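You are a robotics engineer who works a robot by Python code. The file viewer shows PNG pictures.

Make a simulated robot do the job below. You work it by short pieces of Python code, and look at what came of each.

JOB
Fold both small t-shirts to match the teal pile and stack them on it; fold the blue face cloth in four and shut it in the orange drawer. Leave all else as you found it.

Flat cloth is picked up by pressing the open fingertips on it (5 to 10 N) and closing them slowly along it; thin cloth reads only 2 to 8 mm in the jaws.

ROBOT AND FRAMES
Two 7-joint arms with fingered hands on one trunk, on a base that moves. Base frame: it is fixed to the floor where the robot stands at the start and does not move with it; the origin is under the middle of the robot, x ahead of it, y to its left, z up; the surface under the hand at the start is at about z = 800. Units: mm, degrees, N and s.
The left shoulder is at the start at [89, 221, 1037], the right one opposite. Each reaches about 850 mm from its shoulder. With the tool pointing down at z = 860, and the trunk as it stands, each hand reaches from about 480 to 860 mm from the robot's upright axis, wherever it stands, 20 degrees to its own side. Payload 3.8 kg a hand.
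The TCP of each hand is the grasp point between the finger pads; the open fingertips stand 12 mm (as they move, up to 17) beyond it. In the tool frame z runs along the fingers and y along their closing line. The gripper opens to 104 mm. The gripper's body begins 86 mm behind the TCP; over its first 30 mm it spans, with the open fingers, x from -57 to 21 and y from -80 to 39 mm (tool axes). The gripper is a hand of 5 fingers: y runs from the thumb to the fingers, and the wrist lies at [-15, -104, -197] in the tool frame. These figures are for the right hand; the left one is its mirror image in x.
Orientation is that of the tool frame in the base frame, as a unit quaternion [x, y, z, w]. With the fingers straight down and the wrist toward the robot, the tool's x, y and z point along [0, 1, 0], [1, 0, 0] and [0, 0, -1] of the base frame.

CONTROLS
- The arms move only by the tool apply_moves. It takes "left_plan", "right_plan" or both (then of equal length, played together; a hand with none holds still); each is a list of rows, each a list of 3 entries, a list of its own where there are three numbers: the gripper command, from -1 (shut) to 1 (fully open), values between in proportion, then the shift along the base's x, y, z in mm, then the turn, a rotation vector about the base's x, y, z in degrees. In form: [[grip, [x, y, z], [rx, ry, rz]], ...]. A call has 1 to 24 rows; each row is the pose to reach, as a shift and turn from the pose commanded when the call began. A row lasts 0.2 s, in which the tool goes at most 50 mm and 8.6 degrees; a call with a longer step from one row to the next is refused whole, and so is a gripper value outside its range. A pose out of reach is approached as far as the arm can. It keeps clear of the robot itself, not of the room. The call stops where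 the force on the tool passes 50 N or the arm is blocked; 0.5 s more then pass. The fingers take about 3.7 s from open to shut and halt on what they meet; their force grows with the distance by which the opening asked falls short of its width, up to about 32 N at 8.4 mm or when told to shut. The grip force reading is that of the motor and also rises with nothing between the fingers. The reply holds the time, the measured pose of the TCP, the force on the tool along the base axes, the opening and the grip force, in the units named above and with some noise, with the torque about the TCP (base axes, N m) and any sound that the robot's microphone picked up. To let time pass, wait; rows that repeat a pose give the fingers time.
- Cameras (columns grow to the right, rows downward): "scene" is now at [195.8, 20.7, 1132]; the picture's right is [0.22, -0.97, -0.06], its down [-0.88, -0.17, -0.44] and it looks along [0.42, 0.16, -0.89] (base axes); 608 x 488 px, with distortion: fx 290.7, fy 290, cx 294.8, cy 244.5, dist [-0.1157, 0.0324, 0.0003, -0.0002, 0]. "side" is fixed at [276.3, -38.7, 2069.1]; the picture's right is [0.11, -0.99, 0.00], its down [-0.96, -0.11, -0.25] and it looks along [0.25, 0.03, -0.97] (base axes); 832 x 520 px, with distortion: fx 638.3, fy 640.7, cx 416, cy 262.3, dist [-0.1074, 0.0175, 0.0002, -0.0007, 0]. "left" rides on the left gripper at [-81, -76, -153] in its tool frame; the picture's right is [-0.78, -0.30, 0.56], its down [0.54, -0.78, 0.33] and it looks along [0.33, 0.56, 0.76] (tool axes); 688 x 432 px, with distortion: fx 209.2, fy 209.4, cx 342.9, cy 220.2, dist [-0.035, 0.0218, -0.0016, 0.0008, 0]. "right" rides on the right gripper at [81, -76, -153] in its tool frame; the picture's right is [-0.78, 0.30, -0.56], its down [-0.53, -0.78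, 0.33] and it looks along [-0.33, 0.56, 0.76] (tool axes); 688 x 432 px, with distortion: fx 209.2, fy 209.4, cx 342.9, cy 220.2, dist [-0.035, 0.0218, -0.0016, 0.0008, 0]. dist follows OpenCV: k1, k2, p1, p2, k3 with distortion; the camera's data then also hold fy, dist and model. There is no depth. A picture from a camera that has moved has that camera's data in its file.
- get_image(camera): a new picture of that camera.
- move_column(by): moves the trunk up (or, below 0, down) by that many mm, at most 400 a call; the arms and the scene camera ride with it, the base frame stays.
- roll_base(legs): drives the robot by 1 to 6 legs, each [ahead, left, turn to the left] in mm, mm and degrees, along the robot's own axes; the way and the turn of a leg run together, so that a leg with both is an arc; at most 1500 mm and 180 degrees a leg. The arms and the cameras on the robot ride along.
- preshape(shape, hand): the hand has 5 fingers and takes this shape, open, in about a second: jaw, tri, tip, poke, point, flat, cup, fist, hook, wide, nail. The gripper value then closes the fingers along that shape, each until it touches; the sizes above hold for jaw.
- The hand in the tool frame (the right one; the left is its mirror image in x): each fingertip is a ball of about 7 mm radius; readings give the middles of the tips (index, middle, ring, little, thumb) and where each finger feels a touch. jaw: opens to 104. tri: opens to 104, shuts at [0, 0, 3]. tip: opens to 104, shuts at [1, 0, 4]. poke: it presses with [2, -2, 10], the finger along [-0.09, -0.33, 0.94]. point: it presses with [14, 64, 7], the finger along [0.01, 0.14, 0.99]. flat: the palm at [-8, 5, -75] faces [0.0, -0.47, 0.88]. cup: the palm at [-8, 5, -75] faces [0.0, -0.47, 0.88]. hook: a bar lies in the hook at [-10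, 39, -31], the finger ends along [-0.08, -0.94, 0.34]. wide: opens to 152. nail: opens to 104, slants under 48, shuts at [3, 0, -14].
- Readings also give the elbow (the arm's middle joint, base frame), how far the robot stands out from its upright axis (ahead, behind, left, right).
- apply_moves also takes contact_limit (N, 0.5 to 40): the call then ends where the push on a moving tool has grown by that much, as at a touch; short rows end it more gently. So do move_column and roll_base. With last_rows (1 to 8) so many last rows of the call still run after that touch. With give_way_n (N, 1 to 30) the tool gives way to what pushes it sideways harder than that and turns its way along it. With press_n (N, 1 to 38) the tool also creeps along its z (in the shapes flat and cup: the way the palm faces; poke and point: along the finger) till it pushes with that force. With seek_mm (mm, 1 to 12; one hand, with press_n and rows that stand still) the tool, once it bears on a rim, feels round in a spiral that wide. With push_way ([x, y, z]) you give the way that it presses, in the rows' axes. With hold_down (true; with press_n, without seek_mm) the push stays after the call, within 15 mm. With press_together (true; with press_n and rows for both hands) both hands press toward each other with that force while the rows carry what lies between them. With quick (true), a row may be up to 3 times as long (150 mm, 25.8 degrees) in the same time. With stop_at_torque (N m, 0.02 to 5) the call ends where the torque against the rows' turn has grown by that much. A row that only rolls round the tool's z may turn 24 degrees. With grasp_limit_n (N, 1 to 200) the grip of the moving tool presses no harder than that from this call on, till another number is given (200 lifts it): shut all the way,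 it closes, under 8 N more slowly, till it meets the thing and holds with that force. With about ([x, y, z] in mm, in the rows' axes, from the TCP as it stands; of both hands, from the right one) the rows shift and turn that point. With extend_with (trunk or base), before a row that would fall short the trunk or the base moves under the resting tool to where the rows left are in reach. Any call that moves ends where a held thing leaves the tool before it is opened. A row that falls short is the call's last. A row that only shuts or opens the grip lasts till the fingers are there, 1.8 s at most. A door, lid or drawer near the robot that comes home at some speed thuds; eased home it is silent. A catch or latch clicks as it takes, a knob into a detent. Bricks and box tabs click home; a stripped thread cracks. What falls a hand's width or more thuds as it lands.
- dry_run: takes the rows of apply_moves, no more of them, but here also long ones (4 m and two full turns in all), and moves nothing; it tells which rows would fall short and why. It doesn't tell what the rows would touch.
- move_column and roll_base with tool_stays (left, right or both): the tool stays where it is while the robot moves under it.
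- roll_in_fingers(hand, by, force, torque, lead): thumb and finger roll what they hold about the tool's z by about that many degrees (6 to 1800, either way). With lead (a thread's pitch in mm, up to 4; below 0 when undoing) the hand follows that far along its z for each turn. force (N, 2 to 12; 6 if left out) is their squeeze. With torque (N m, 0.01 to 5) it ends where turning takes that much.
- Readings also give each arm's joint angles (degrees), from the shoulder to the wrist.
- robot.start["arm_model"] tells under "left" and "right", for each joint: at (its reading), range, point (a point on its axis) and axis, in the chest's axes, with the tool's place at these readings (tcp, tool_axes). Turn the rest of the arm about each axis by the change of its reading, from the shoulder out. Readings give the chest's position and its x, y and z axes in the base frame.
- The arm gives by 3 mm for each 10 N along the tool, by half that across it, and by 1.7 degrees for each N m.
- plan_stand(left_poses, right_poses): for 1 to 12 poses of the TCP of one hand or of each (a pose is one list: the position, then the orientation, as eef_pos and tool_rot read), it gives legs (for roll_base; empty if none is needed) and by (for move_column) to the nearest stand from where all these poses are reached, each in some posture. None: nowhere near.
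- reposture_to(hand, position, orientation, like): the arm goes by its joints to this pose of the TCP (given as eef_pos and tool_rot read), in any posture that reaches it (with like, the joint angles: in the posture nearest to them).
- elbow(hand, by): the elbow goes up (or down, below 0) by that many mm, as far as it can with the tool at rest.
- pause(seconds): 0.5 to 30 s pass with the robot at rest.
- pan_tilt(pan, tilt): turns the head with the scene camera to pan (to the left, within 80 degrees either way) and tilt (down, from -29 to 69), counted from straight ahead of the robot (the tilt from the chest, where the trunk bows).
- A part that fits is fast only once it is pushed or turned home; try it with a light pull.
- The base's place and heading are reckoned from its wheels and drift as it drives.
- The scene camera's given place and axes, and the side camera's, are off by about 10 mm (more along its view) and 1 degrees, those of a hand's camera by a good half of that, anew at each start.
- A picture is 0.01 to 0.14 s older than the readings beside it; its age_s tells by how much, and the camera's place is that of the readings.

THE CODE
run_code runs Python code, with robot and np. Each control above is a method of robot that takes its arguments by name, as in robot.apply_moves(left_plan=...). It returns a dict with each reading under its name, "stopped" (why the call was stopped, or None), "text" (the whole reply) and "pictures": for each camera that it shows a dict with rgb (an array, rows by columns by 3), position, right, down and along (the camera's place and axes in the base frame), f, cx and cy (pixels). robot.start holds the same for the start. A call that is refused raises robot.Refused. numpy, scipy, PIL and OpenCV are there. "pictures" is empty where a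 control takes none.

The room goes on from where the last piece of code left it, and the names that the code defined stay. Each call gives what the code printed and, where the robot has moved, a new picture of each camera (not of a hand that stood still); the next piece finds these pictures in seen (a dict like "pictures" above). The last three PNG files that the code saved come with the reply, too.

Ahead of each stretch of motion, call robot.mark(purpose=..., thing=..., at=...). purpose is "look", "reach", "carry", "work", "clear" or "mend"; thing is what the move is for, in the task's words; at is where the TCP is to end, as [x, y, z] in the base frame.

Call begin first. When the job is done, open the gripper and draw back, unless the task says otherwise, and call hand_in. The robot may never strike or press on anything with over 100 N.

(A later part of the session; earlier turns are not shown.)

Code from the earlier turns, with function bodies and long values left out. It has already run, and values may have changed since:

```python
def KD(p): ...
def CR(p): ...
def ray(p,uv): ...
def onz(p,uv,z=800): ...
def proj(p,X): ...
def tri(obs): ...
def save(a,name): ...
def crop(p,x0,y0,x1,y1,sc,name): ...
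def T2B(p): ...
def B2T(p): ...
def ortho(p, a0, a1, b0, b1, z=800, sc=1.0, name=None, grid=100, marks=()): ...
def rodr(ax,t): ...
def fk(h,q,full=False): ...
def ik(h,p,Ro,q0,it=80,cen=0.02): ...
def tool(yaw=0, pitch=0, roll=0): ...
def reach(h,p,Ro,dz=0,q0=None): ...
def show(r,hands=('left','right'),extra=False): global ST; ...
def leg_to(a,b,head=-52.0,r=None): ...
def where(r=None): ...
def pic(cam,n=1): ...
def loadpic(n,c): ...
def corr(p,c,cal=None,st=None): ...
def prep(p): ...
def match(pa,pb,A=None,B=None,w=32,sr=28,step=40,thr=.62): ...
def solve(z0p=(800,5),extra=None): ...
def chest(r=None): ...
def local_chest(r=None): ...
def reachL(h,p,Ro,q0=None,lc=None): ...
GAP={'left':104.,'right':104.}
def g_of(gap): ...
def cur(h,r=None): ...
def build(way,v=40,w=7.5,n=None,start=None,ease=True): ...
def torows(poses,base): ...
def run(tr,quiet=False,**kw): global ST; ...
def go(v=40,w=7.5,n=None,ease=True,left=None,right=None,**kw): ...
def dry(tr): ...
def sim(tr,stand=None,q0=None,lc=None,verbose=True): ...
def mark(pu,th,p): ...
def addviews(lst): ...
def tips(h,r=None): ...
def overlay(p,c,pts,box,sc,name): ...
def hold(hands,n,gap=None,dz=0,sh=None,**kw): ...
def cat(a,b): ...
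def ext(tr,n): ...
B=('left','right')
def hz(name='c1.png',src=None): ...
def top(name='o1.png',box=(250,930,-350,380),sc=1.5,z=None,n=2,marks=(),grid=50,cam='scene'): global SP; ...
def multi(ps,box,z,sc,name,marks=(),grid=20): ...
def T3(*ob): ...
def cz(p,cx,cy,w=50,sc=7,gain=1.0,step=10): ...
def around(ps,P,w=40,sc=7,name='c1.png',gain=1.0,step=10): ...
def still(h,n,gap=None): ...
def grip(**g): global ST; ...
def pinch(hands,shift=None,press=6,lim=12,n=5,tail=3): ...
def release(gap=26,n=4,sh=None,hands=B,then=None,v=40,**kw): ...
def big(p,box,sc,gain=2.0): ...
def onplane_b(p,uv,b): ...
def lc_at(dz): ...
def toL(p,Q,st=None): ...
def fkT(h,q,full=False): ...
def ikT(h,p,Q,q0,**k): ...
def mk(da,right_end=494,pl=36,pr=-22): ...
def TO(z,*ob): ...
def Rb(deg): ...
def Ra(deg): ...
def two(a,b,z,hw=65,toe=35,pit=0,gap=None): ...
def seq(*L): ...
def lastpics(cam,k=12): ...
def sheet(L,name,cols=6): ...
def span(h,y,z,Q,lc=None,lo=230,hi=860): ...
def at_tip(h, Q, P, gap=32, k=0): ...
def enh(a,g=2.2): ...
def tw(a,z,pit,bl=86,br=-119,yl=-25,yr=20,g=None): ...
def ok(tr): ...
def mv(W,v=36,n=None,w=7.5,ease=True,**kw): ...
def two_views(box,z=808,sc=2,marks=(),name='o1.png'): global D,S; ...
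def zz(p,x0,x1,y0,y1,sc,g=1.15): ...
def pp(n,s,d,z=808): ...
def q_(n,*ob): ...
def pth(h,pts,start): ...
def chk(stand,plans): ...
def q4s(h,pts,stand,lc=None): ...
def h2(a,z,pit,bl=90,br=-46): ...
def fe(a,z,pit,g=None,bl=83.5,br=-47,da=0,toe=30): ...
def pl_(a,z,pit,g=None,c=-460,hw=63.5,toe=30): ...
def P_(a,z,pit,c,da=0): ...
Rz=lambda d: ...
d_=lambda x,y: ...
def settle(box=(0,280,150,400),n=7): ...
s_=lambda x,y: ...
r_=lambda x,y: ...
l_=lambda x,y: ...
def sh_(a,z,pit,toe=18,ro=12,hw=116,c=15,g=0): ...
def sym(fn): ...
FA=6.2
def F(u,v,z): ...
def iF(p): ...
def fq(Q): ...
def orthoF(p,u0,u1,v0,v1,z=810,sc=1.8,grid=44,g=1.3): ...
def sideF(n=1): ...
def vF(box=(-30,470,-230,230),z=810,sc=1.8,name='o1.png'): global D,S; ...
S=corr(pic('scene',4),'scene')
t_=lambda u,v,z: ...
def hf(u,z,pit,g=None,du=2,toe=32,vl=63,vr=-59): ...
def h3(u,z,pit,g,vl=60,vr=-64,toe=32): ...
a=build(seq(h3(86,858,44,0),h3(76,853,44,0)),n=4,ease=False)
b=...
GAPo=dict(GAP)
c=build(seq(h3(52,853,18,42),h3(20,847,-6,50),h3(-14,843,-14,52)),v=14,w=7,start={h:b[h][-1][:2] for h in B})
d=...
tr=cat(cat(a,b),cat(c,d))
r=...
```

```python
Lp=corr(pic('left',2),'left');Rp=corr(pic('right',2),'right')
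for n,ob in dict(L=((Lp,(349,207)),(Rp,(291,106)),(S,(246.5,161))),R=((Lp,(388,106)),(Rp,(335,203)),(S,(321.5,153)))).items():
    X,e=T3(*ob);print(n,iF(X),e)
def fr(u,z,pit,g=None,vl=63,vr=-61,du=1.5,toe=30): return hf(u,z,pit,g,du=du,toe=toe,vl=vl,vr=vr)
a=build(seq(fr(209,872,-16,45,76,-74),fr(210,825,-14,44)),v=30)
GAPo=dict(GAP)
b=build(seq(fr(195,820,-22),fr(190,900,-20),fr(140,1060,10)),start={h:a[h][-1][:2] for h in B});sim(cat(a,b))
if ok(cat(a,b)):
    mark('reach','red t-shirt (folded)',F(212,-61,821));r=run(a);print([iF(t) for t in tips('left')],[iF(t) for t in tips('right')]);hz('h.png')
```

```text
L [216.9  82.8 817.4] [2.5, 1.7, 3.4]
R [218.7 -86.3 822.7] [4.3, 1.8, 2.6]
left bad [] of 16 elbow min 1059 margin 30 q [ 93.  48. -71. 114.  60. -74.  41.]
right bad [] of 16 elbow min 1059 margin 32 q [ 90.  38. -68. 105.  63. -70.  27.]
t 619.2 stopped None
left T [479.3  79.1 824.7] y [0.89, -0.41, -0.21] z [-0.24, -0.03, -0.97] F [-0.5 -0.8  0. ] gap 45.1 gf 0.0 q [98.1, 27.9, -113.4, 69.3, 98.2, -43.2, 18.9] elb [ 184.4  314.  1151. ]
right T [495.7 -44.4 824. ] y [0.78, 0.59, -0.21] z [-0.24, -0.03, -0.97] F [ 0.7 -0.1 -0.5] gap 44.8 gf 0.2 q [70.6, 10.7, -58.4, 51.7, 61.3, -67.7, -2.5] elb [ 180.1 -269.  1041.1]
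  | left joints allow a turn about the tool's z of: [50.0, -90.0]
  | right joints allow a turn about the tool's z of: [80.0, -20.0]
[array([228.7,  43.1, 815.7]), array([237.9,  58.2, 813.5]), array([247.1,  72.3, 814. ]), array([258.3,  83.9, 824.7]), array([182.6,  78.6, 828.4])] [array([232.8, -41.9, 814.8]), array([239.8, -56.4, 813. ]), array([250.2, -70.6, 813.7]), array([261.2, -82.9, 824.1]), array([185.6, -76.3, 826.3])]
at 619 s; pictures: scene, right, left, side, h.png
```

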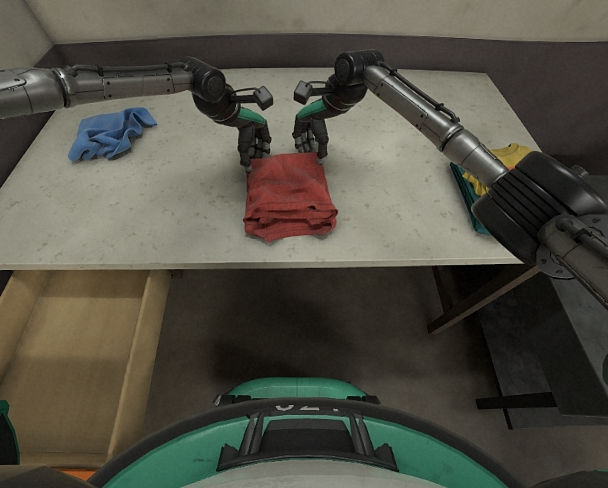

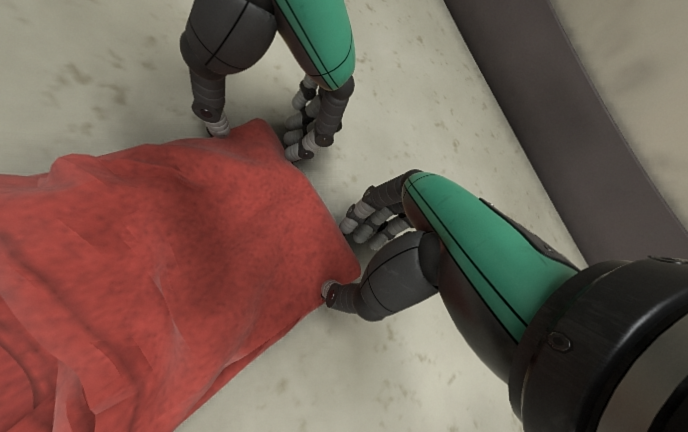

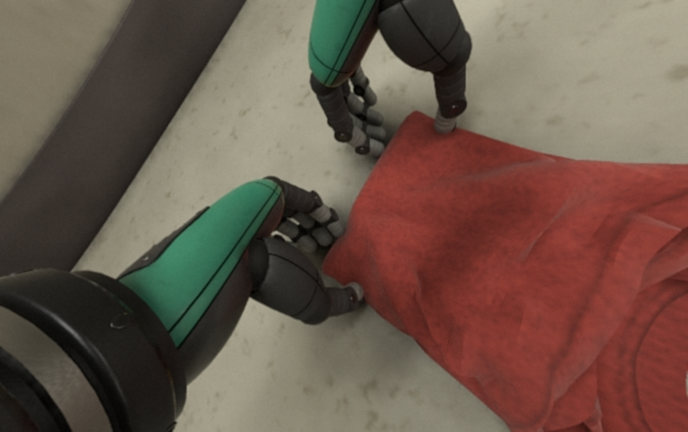

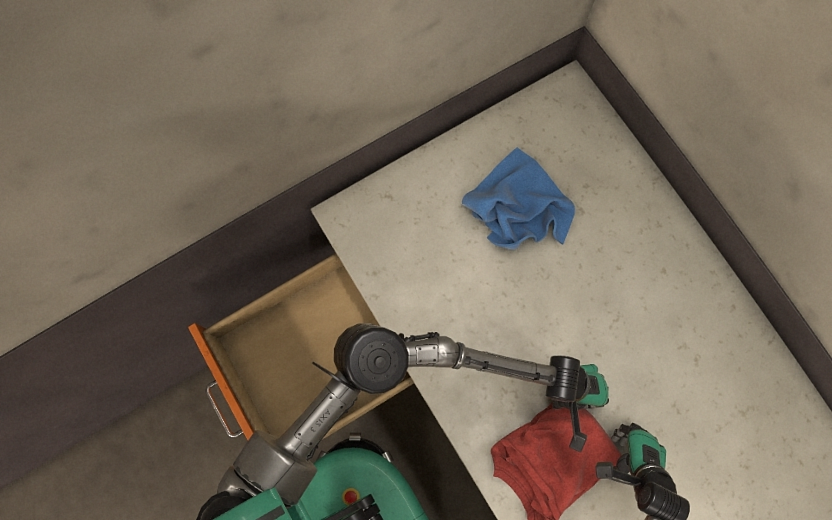

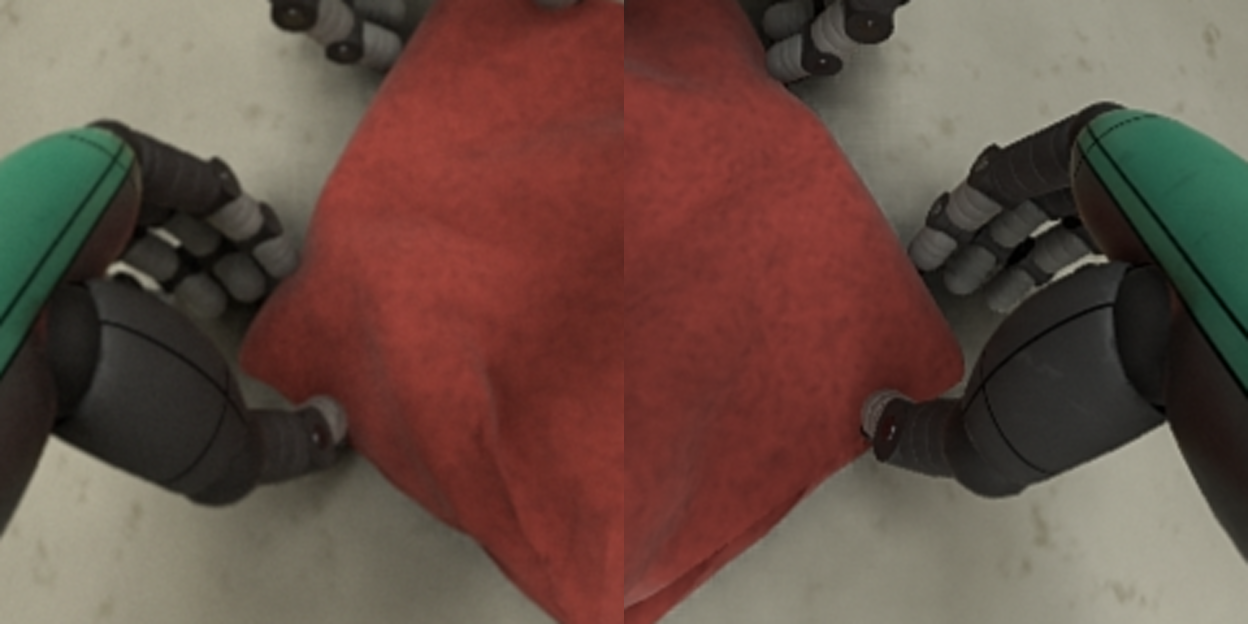

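```python
mark('carry','red t-shirt (folded)',[314,-526,892])
r=mv(seq(fr(209,825,-13,44,57,-57),fr(209,819,-10,44,56,-57)),n=3,ease=False,quiet=True)
r=run(hold(B,2),press_n=4,quiet=True);print([iF(cur(h)[0]) for h in B])
W={h:[(cur(h)[0]+Rz(FA)@[-14,s*3,0],fq(Rb(-22)@tool(-s*30)),0)] for h,s in(('left',1),('right',-1))}
r=run(ext(build(W,n=7,ease=False),3),press_n=4,grasp_limit_n=16);print([iF(cur(h)[0]) for h in B])
if not r['stopped'] and min(r['left_finger_gap'],r['right_finger_gap'])>3:
    r=mv(seq(fr(191,850,-24,0,59.5,-60.5)),n=5)
hz('h.png')
```

```text
[array([207.9,  55.8, 818.5]), array([209.5, -56.6, 816.6])]
t 623.4 stopped None
left T [464.9  71.7 817.5] y [0.85, -0.41, -0.33] z [-0.38, -0.04, -0.93] F [ 1.  -2.7  4.6] gap 11.5 gf 16.2 q [95.8, 24.8, -111.2, 63.0, 106.1, -50.2, 13.2] elb [ 190.6  299.  1139.8]
right T [479.6 -43.9 814.1] y [0.75, 0.59, -0.32] z [-0.37, -0.03, -0.93] F [1.9 1.8 3.2] gap 10.9 gf 15.9 q [72.0, 6.8, -57.3, 43.4, 64.6, -72.7, -5.5] elb [ 185.3 -250.1 1047.1]
  | left_mean force: [-1.17, -2.64, 3.75]
  | left_touch: [-, [16.7, 17.0, 7.2], -, -, -]
  | right_mean force: [2.53, -0.28, 3.16]
  | right_touch: [-, [-16.1, 15.5, 8.2], [-30.3, 5.2, 8.1], -, -]
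  | left joints allow a turn about the tool's z of: [40.0, -80.0]
  | right joints allow a turn about the tool's z of: [70.0, -10.0]
[array([193.2,  57.7, 817.5]), array([195.4, -58.9, 814.1])]
t 624.9 stopped None
left T [460.6  73.7 847.8] y [0.84, -0.41, -0.35] z [-0.41, -0.05, -0.91] F [ 0.6 -3.4  0.2] gap 9.2 gf 15.7 q [98.2, 26.2, -109.3, 64.5, 107.4, -55.0, 13.2] elb [ 188.3  306.1 1151.9]
right T [476.2 -46.  847.5] y [0.73, 0.58, -0.36] z [-0.41, -0.05, -0.91] F [ 0.3  2.3 -0.9] gap 7.3 gf 16.2 q [74.9, 6.8, -56.4, 44.3, 65.2, -78.6, -3.7] elb [ 190.4 -250.2 1061. ]
  | left joints allow a turn about the tool's z of: [40.0, -90.0]
  | right joints allow a turn about the tool's z of: [70.0, -20.0]
at 625 s; pictures: scene, right, left, side, h.png
```

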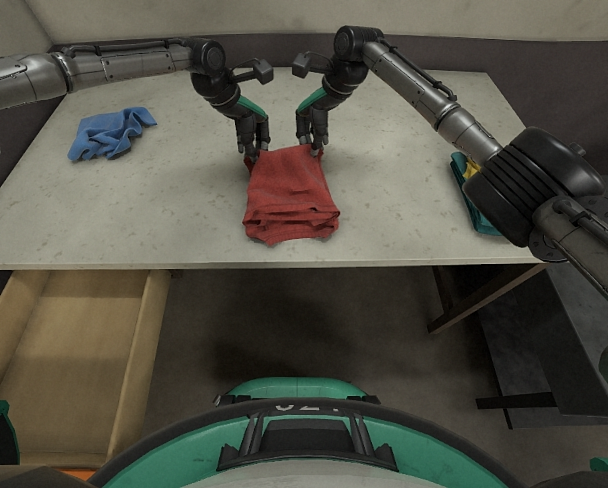

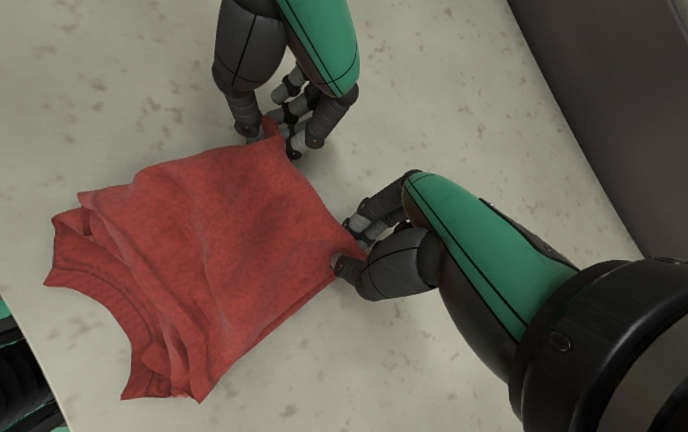

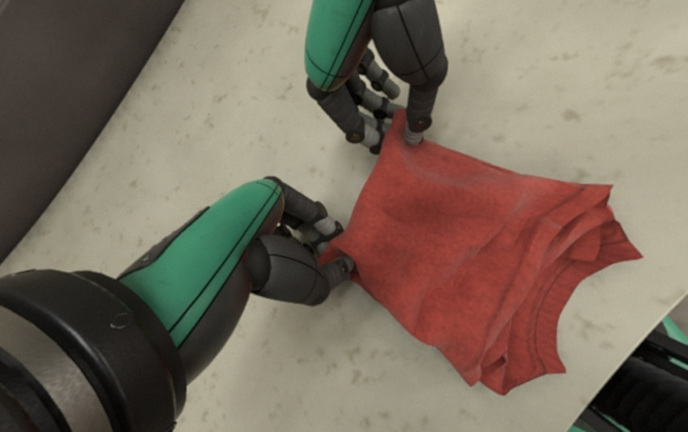

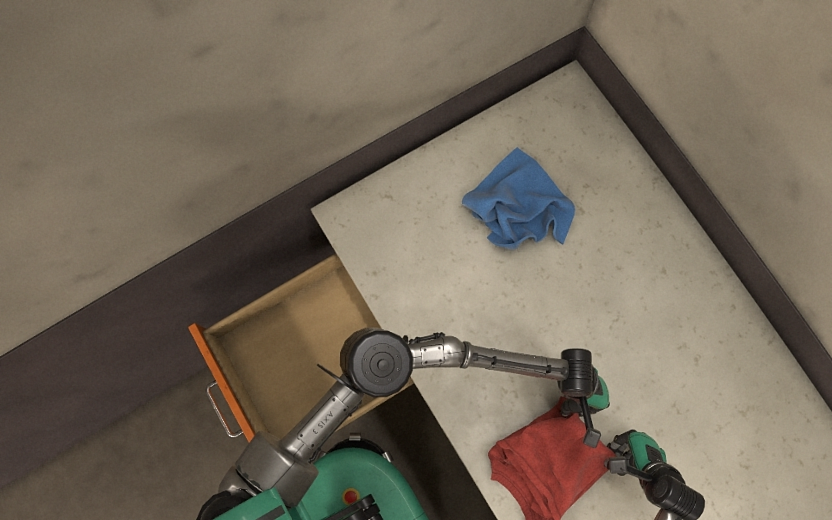

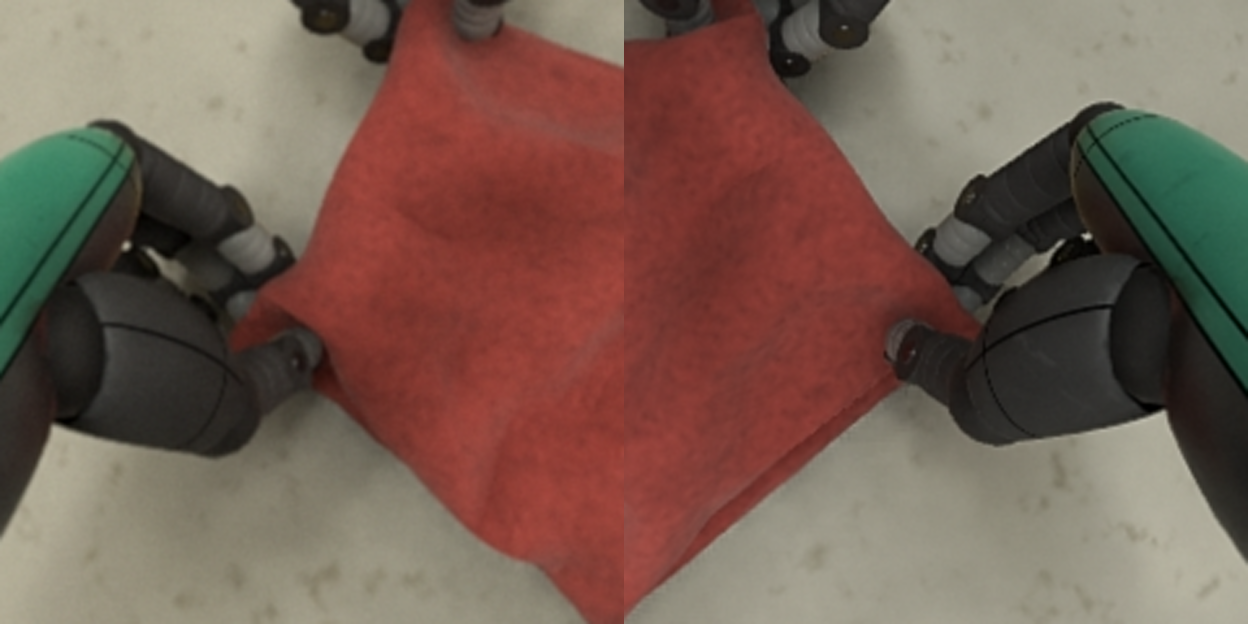

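```python
def P2(a,z,pit,c,hw=57,g=None,da=0,toe=31): return dict(left=([a-da,c+hw,z],Rb(pit)@tool(-toe),g),right=([a+da,c-hw,z],Rb(pit)@tool(toe),g))
r=mv(seq(fr(168,930,-18,0,57,-58,toe=31),fr(140,1015,0,0,55,-59,toe=31),P2(440,1100,22,-10,da=3),P2(470,1128,36,-40)),v=28)
if r and not r['stopped'] and min(r['left_finger_gap'],r['right_finger_gap'])>3:
    r=robot.roll_base(legs=[leg_to(-148,-415)]);show(r);print(where())
S=corr(pic('scene',1),'scene');ortho(S,230,700,-680,-250,z=868,sc=2,name='o1.png',grid=50)
```

```text
t 628.5 stopped None
left T [ 469.7   17.3 1128.5] y [0.69, -0.52, 0.5] z [0.59, 0.01, -0.81] F [-1.3 -0.8 -1.1] gap 8.7 gf 16.0 q [128.3, 39.9, -110.2, 111.1, 42.4, -47.1, 62.1] elb [ 127.3  367.4 1272.9]
right T [ 469.6  -98.4 1129. ] y [0.69, 0.52, 0.5] z [0.58, 0.0, -0.81] F [-0.4  1.8 -0.1] gap 3.9 gf 7.4 q [72.9, 39.5, -47.4, 113.5, 35.4, -66.9, 22.5] elb [ 139.3 -409.6 1075.9]
  | left joints allow a turn about the tool's z of: [20.0, -140.0]
  | right joints allow a turn about the tool's z of: [80.0, -190.0]
t 632.0 stopped None
left T [ 456.6 -384.6 1128. ] y [0.7, -0.51, 0.5] z [0.59, 0.01, -0.81] F [-1.2 -0.9 -1.1] gap 8.7 gf 16.4 q [128.2, 39.9, -110.2, 111.2, 42.4, -47.0, 62.1] elb [ 111.9  -35.4 1271.9]
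right T [ 457.6 -499.5 1128.8] y [0.69, 0.52, 0.5] z [0.58, 0.01, -0.81] F [-0.9  1.5 -0.4] gap 3.9 gf 7.1 q [72.9, 39.3, -47.4, 113.4, 35.4, -67.0, 22.5] elb [ 129.6 -811.9 1075.9]
[-145.4 -424.2    0.1]
at 633 s; pictures: scene, right, left, side, o1.png
```

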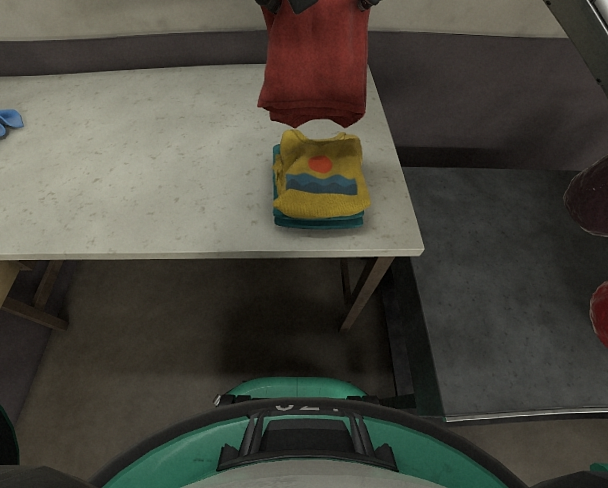

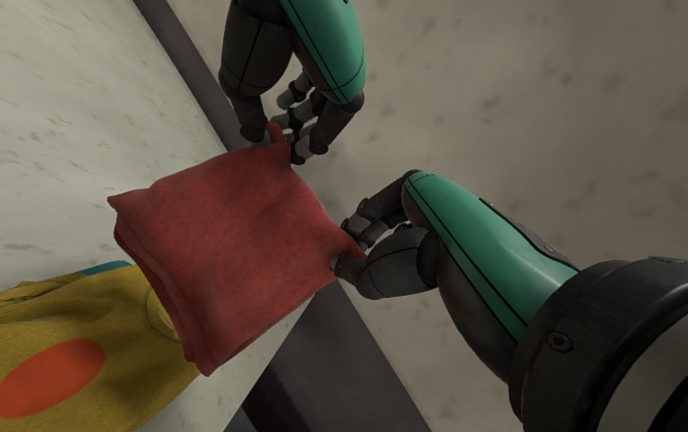

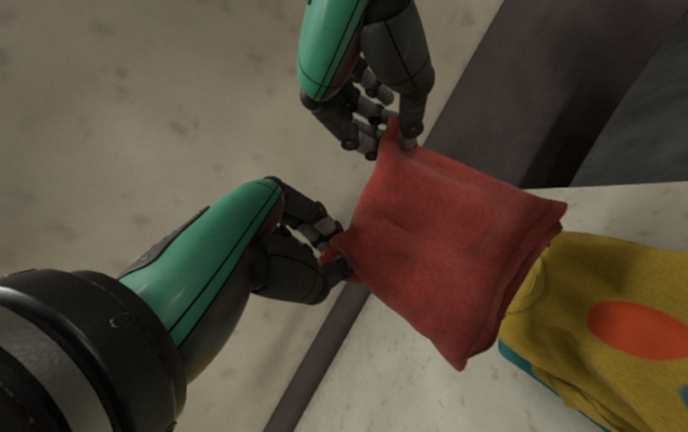

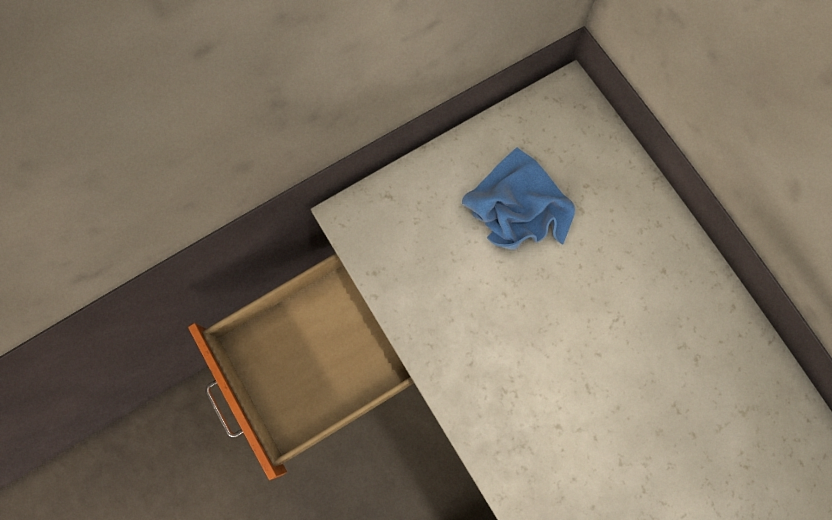

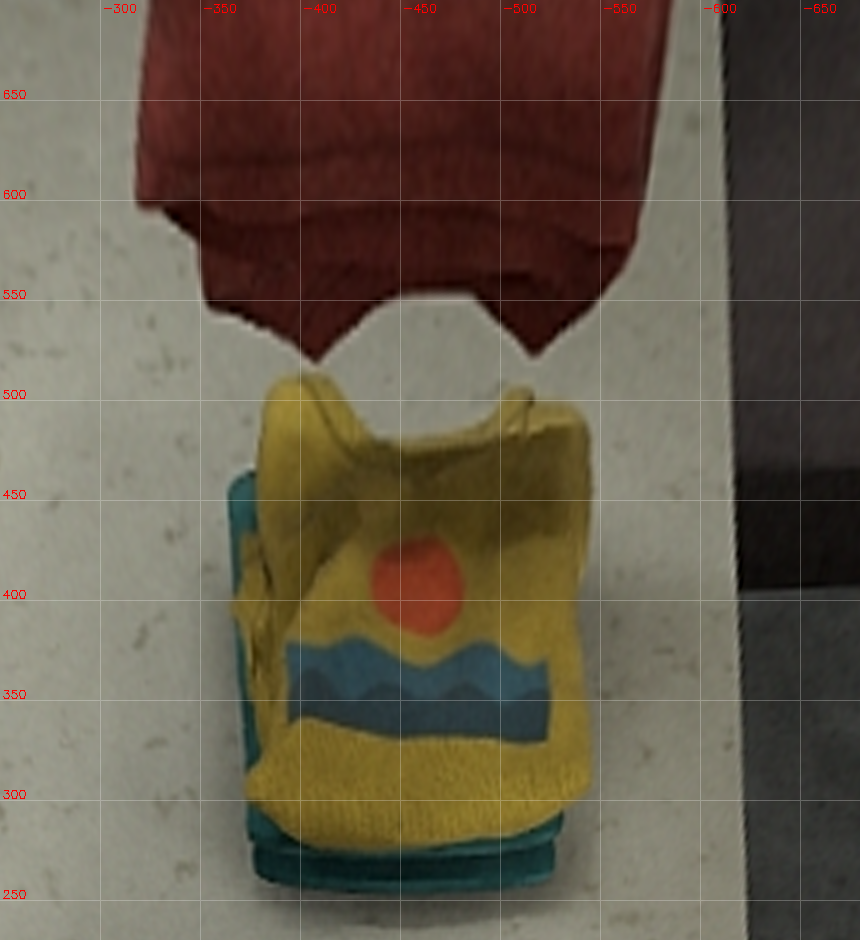

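```python
S=corr(pic('scene',1),'scene');Lp=corr(pic('left',1),'left');Rp=corr(pic('right',1),'right')
save(np.hstack([zz(S,245,385,70,235,4,1.5),zz(Lp,420,620,190,410,3,1.6),zz(Rp,70,270,180,400,3,1.6)]),'h.png')
print(cur('left')[0],cur('right')[0])
```

```text
[ 456.6 -384.6 1128. ] [ 457.6 -499.5 1128.8]
at 633 s; pictures: h.png
```

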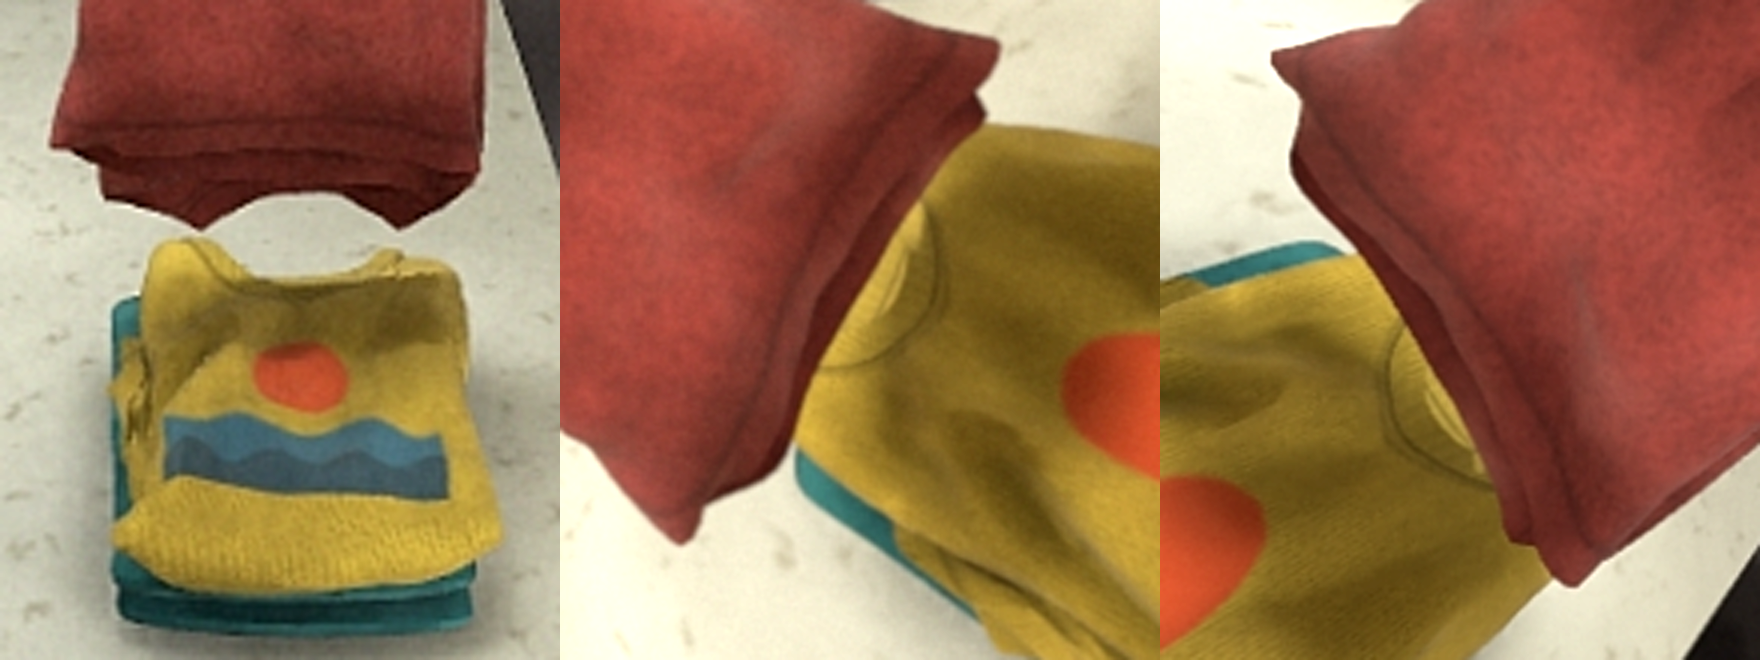

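```python
s_=lambda x,y:(S,(245+x/4-.38,70+y/4-.38));l_=lambda x,y:(Lp,(420+(x-560)/3-.33,190+y/3-.33));r_=lambda x,y:(Rp,(70+(x-1160)/3-.33,180+y/3-.33))
q_('hem L',s_(52,143),l_(682,543),r_(1272,52))
q_('hem R',s_(478,168),l_(999,42),r_(1574,586))
q_('sun',s_(301,377),(Lp,(638,330)),(Rp,(54,378)))
q_('yellow collar mid',s_(305,300),l_(938,300),r_(1385,365))
for uv in[(200,230),(401,230),(103,195)]:
    p,u=s_(*uv);d=B2T(ray(p,np.array(u,float))[0]*1000)/1000;o=B2T(p['position']);print(uv,[(o+d*(a_-o[0])/d[0]).round().tolist() for a_ in(450,470)])
```

```text
hem L [ 422.8 -349.4  983.8] [1.3, 2.5, 1.7]
hem R [ 424.9 -529.1  974.8] [1.7, 2.8, 1.2]
sun [ 398.9 -460.6  875. ] [2.2, 2.4, 1.5]
yellow collar mid [ 450.4 -453.   894. ] [14.7, 10.8, 19.7]
(200, 230) [[450.0, -409.0, 920.0], [470.0, -409.0, 905.0]]
(401, 230) [[450.0, -504.0, 922.0], [470.0, -508.0, 907.0]]
(103, 195) [[450.0, -365.0, 939.0], [470.0, -362.0, 925.0]]
at 633 s; pictures: none, as the robot has not moved
```

```python
mark('carry','red t-shirt (folded)',[314,-518,895])
W=seq(P2(510,1116,50,-455,56),P2(560,1088,56,-461,56),P2(549,1053,56,-461,56),P2(522,1025,56,-461,56),P2(480,1008,56,-461,56),P2(425,984,56,-462,56,da=1),P2(368,946,54,-462,56,da=1),P2(333,913,50,-462,56,da=2),P2(316,897,48,-462,56,da=2))
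r=mv(W,v=20,grasp_limit_n=18)
S=corr(pic('scene',2),'scene');ortho(S,230,600,-620,-300,z=890,sc=2.6,name='o1.png',grid=50)
```

```text
t 639.5 stopped None
left T [ 313.4 -405.9  897.2] y [0.57, -0.51, 0.64] z [0.74, 0.0, -0.67] F [-0.6 -0.1 -0.9] gap 6.4 gf 18.6 q [86.5, 39.2, -119.0, 130.6, -26.6, -78.6, 86.3] elb [ 134.   -36.3 1096.1]
right T [ 317.5 -516.8  897.1] y [0.57, 0.51, 0.64] z [0.74, -0.0, -0.67] F [-0.4  1.3  0.6] gap 2.8 gf 8.2 q [7.4, 48.8, -40.2, 135.5, -33.3, -42.5, 46.3] elb [ -74.1 -851.9  949.9]
  | left joints allow a turn about the tool's z of: [90.0, -120.0]
  | right joints allow a turn about the tool's z of: [80.0, -290.0]
at 641 s; pictures: scene, right, left, side, o1.png
```

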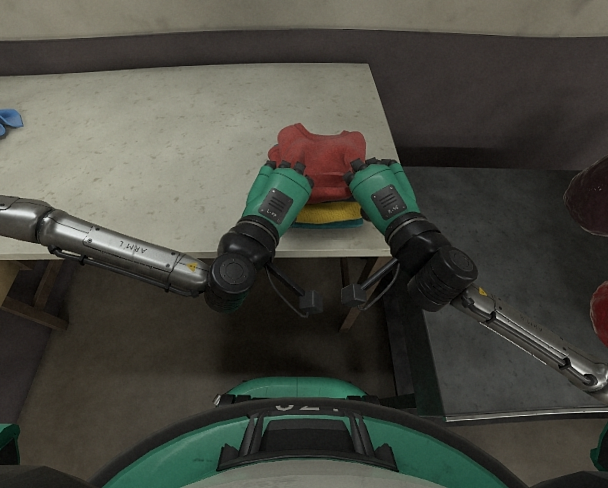

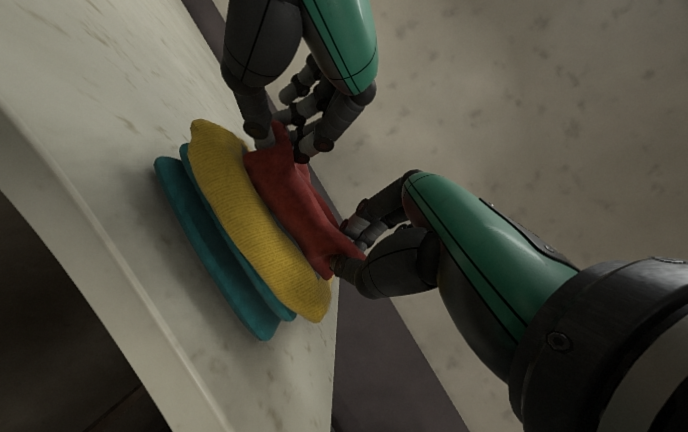

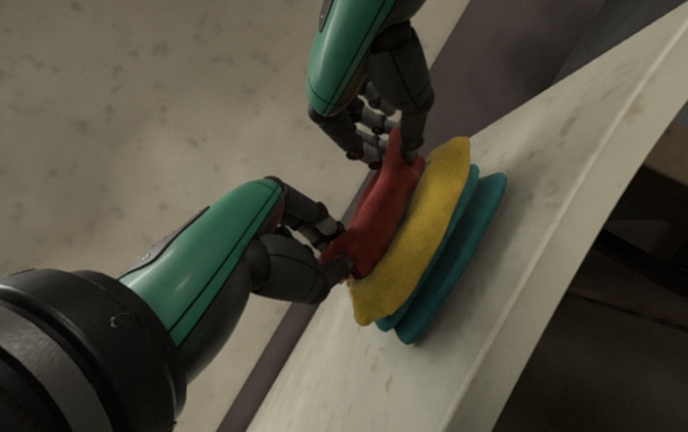

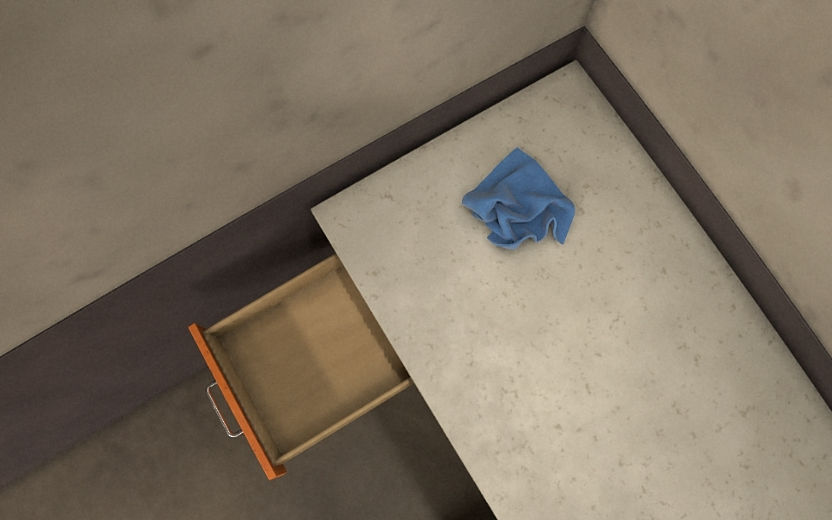

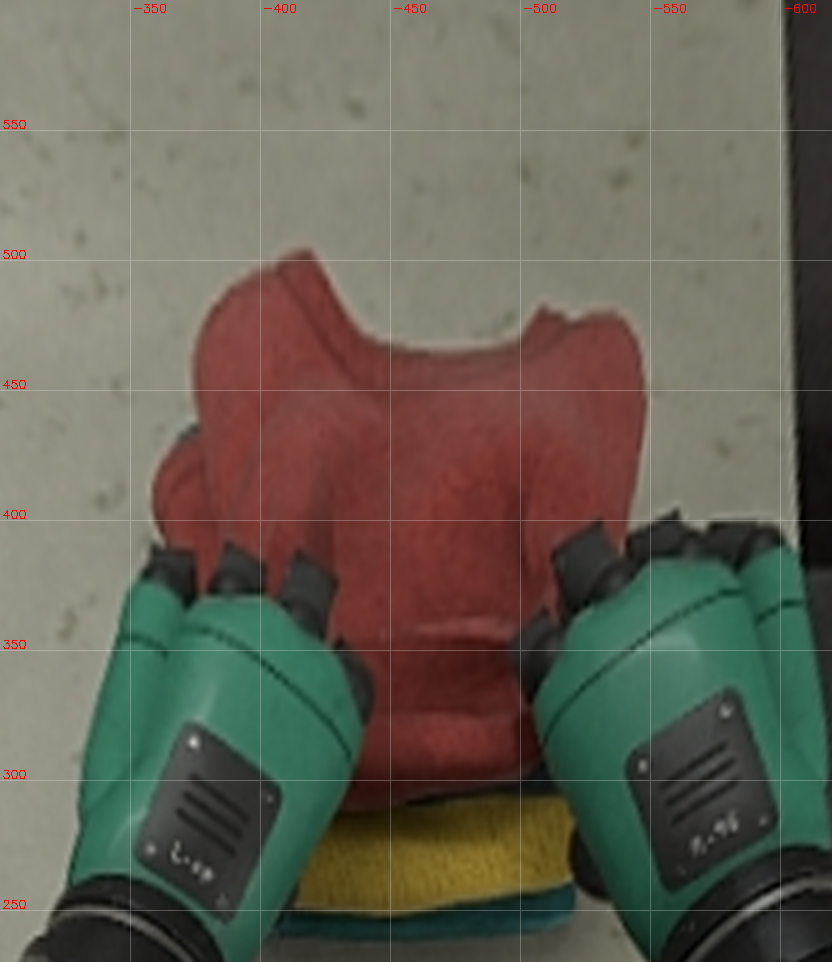

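```python
mark('clear','red t-shirt (folded)',[350,-620,975])
p0=build(seq(P2(309,892,46,-462,56,da=2)),n=3,ease=False)
st={h:p0[h][-1][:2] for h in B}
a={h:[(st[h][0]+[-0.6*(i+1),0,0.9*(i+1)],st[h][1],6*(i+1)) for i in range(4)] for h in B}
GAPo=dict(GAP);GAP.update(left=24,right=24)
b=build(dict(left=[(st['left'][0]+[-20,26,6],None,28),(st['left'][0]+[-20,64,30],Rb(40)@tool(-31),32),([340,-275,975],Rb(22)@tool(-42),32)],
             right=[(st['right'][0]+[-20,-26,6],None,28),(st['right'][0]+[-16,-62,30],Rb(40)@tool(31),32),([350,-630,975],Rb(22)@tool(42),32)]),v=22,start={h:a[h][-1][:2] for h in B});GAP.update(GAPo)
tr=cat(cat(p0,a),b);sim(tr)
if ok(tr): r=run(tr)
S,Lp,Rp=[corr(pic(c,2),c) for c in ('scene','left','right')]
save(zz(S,245,385,105,240,7,1.3),'s.png');save(np.vstack([zz(Lp,300,620,60,280,3,1.3),zz(Rp,60,380,60,280,3,1.3)]),'h.png')
```

```text
left bad [(11, 5), (12, 6)] of 17 elbow min 929 margin 0 q [ 44.  65. -38. 133.  50. -56.  14.]
right bad [(10, 3), (11, 5)] of 17 elbow min 951 margin 0 q [ 33.  75. -26. 130.  61. -46.   5.]
left hand would fall short: row 12, 13, 14 (row 12: joint 4 at its end (1 is at the shoulder); short by 9.0 mm and 2.0 degrees; another posture of the arm reaches the last pose; with extend_with the robot looks for a place from which the rows are in reach)
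right hand would fall short: row 11, 12, 13 (row 11: joint 4 at its end (1 is at the shoulder); short by 7.0 mm and 1.0 degrees; another posture of the arm reaches the last pose; with extend_with the robot looks for a place from which the rows are in reach)
left fingertips at the last pose, as now bent (base frame): [[-13.0, -451.0, 972.0], [4.0, -449.0, 977.0], [20.0, -443.0, 982.0], [31.0, -442.0, 998.0], [-8.0, -433.0, 972.0]]
right fingertips at the last pose, as now bent (base frame): [[-267.0, -661.0, 972.0], [-273.0, -677.0, 976.0], [-283.0, -692.0, 983.0], [-288.0, -702.0, 999.0], [-287.0, -662.0, 971.0]]
at 641 s; pictures: scene, side, s.png, h.png
```

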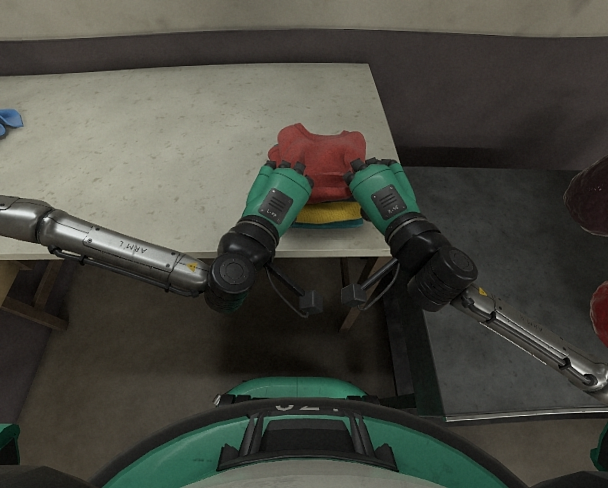

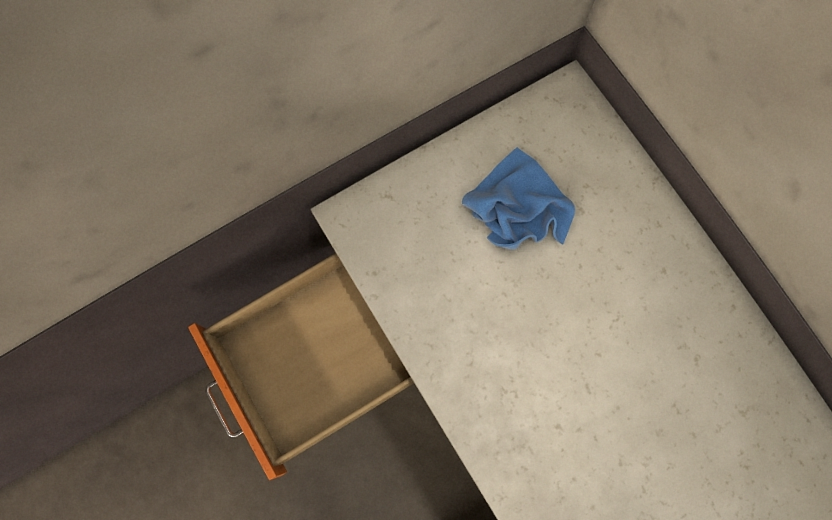

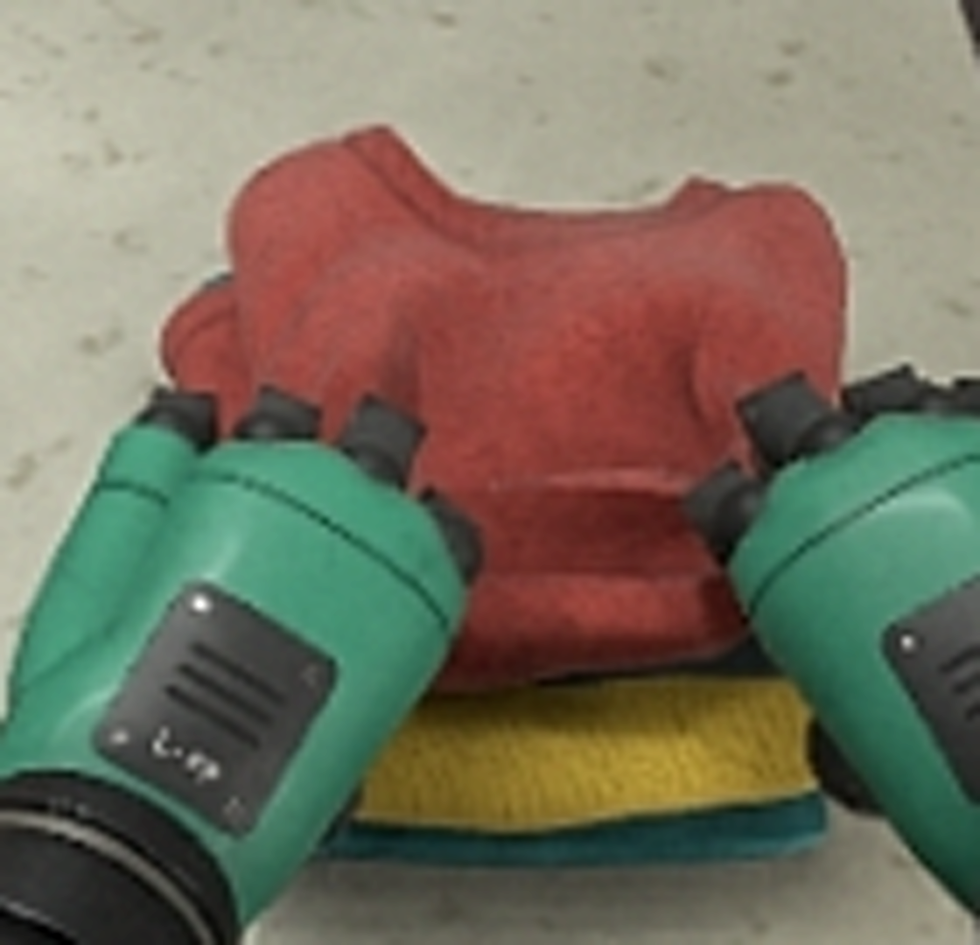

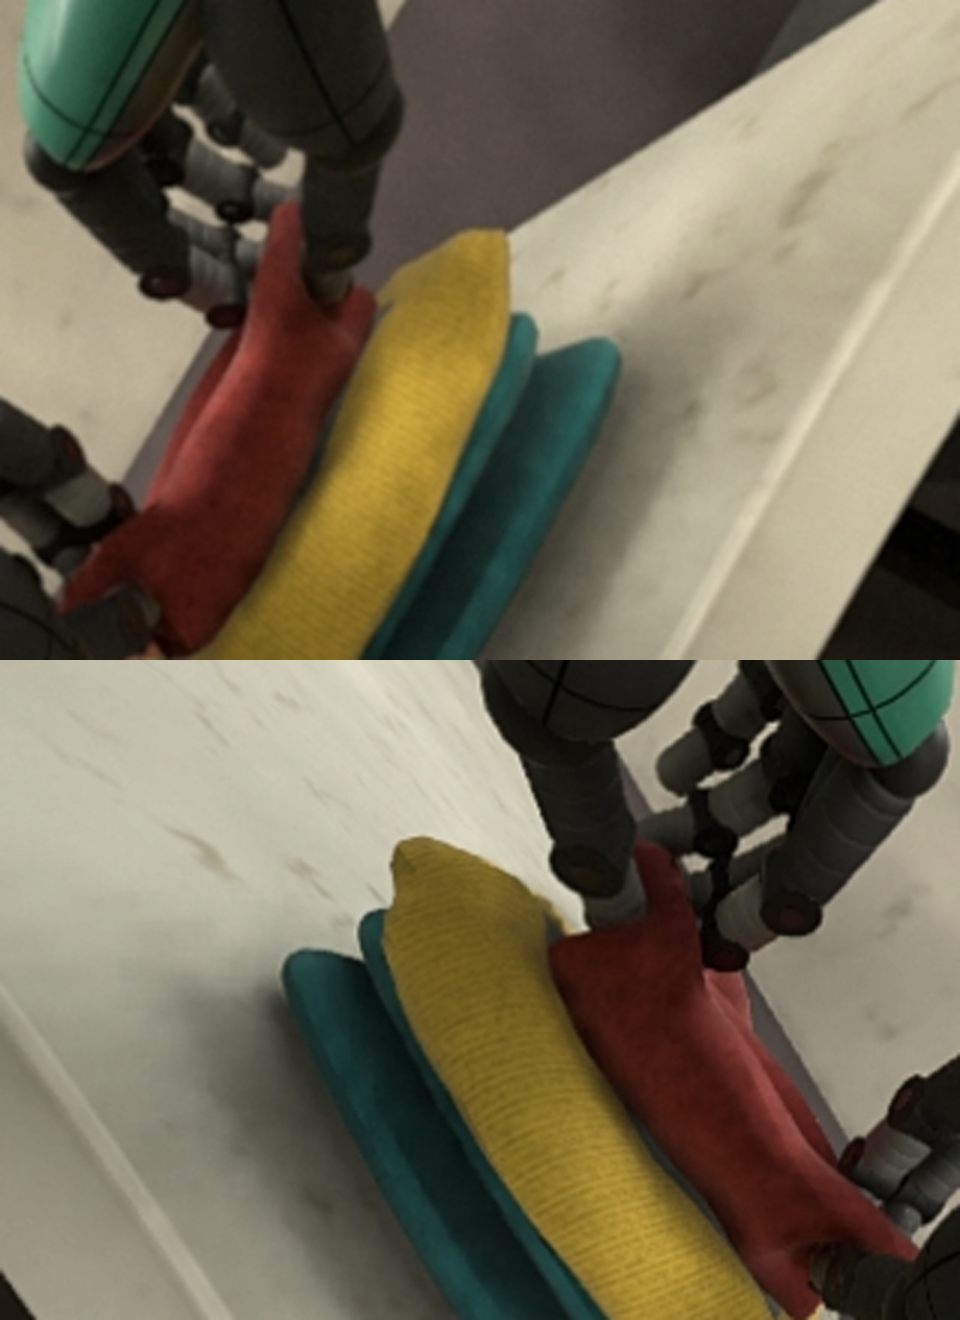

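```python
p0=build(seq(P2(310,892,46,-462,56,da=2)),n=3,ease=False)
a={h:[(P2(310-1.2*k,892+.9*k,0,-462,56+.5*k,da=2)[h][0],P2(0,0,46-2.5*k,0)[h][1],6.5*k) for k in(1,2,3,4)] for h in B}
GAPo=dict(GAP);GAP.update(left=26,right=26)
b=build(seq(P2(291,902,17,-462,66,34),P2(274,903,5,-462,82,36)),v=9,w=6,start={h:a[h][-1][:2] for h in B},ease=False)
GAP.update(left=36,right=36)
c=build(seq(P2(276,930,2,-462,112,34,toe=36),P2(335,975,12,-455,180,32,toe=44)),v=32,start={h:b[h][-1][:2] for h in B});GAP.update(GAPo)
tr=cat(cat(p0,a),cat(b,c));sim(tr)
if ok(tr): r=run(tr)
S,Lp,Rp=[corr(pic(c,2),c) for c in ('scene','left','right')]
save(zz(S,245,385,105,240,7,1.3),'s.png');save(np.vstack([zz(Lp,300,620,60,280,3,1.3),zz(Rp,60,380,60,280,3,1.3)]),'h.png')
```

```text
Traceback (most recent call last):
  File "code247", line 7, in <module>
    tr=cat(cat(p0,a),cat(b,c));sim(tr)
                               ~~~^^^^
  File "code13", line 59, in sim
    q,e1,e2=reachL(h,Z.T@(p-[st[0],st[1],0]),Z.T@Q,q,lc);E.append(max(e1,e2*3))
                          ~^~~~~~~~~~~~~~~~
TypeError: unsupported operand type(s) for -: 'list' and 'list'
at 641 s; pictures: none, as the robot has not moved
```

```python
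a={h:[(np.array(p,float),Q,g) for p,Q,g in a[h]] for h in B}
tr=cat(cat(p0,a),cat(b,c));sim(tr)
if ok(tr): r=run(tr)
S,Lp,Rp=[corr(pic(c_,2),c_) for c_ in ('scene','left','right')]
save(zz(S,245,385,105,240,7,1.3),'s.png');save(np.vstack([zz(Lp,300,620,60,280,3,1.3),zz(Rp,60,380,60,280,3,1.3)]),'h.png')
```

```text
left bad [] of 19 elbow min 937 margin 9 q [ 68.  68. -59. 127.  66. -56.  13.]
right bad [] of 19 elbow min 951 margin 4 q [ 49.  77. -39. 126.  76. -53.  -1.]
t 645.7 stopped None
left T [ 335.  -273.8  974.7] y [0.71, -0.69, 0.15] z [0.2, -0.01, -0.98] F [-0.7 -0.6 -0.5] gap 32.5 gf 0.0 q [114.5, 69.9, -108.6, 126.9, 71.4, -42.1, 19.6] elb [  22.2   62.6 1185.1]
right T [ 335.2 -635.1  975.2] y [0.7, 0.7, 0.15] z [0.2, 0.0, -0.98] F [-0.3  0.5 -0.2] gap 32.8 gf 0.1 q [34.7, 69.4, -21.5, 125.6, 73.0, -60.3, -3.4] elb [ -19.5 -913.7 1069. ]
  | left joints allow a turn about the tool's z of: [190.0, -140.0]
  | right joints allow a turn about the tool's z of: [90.0, -180.0]
at 646 s; pictures: scene, right, left, side, s.png, h.png
```

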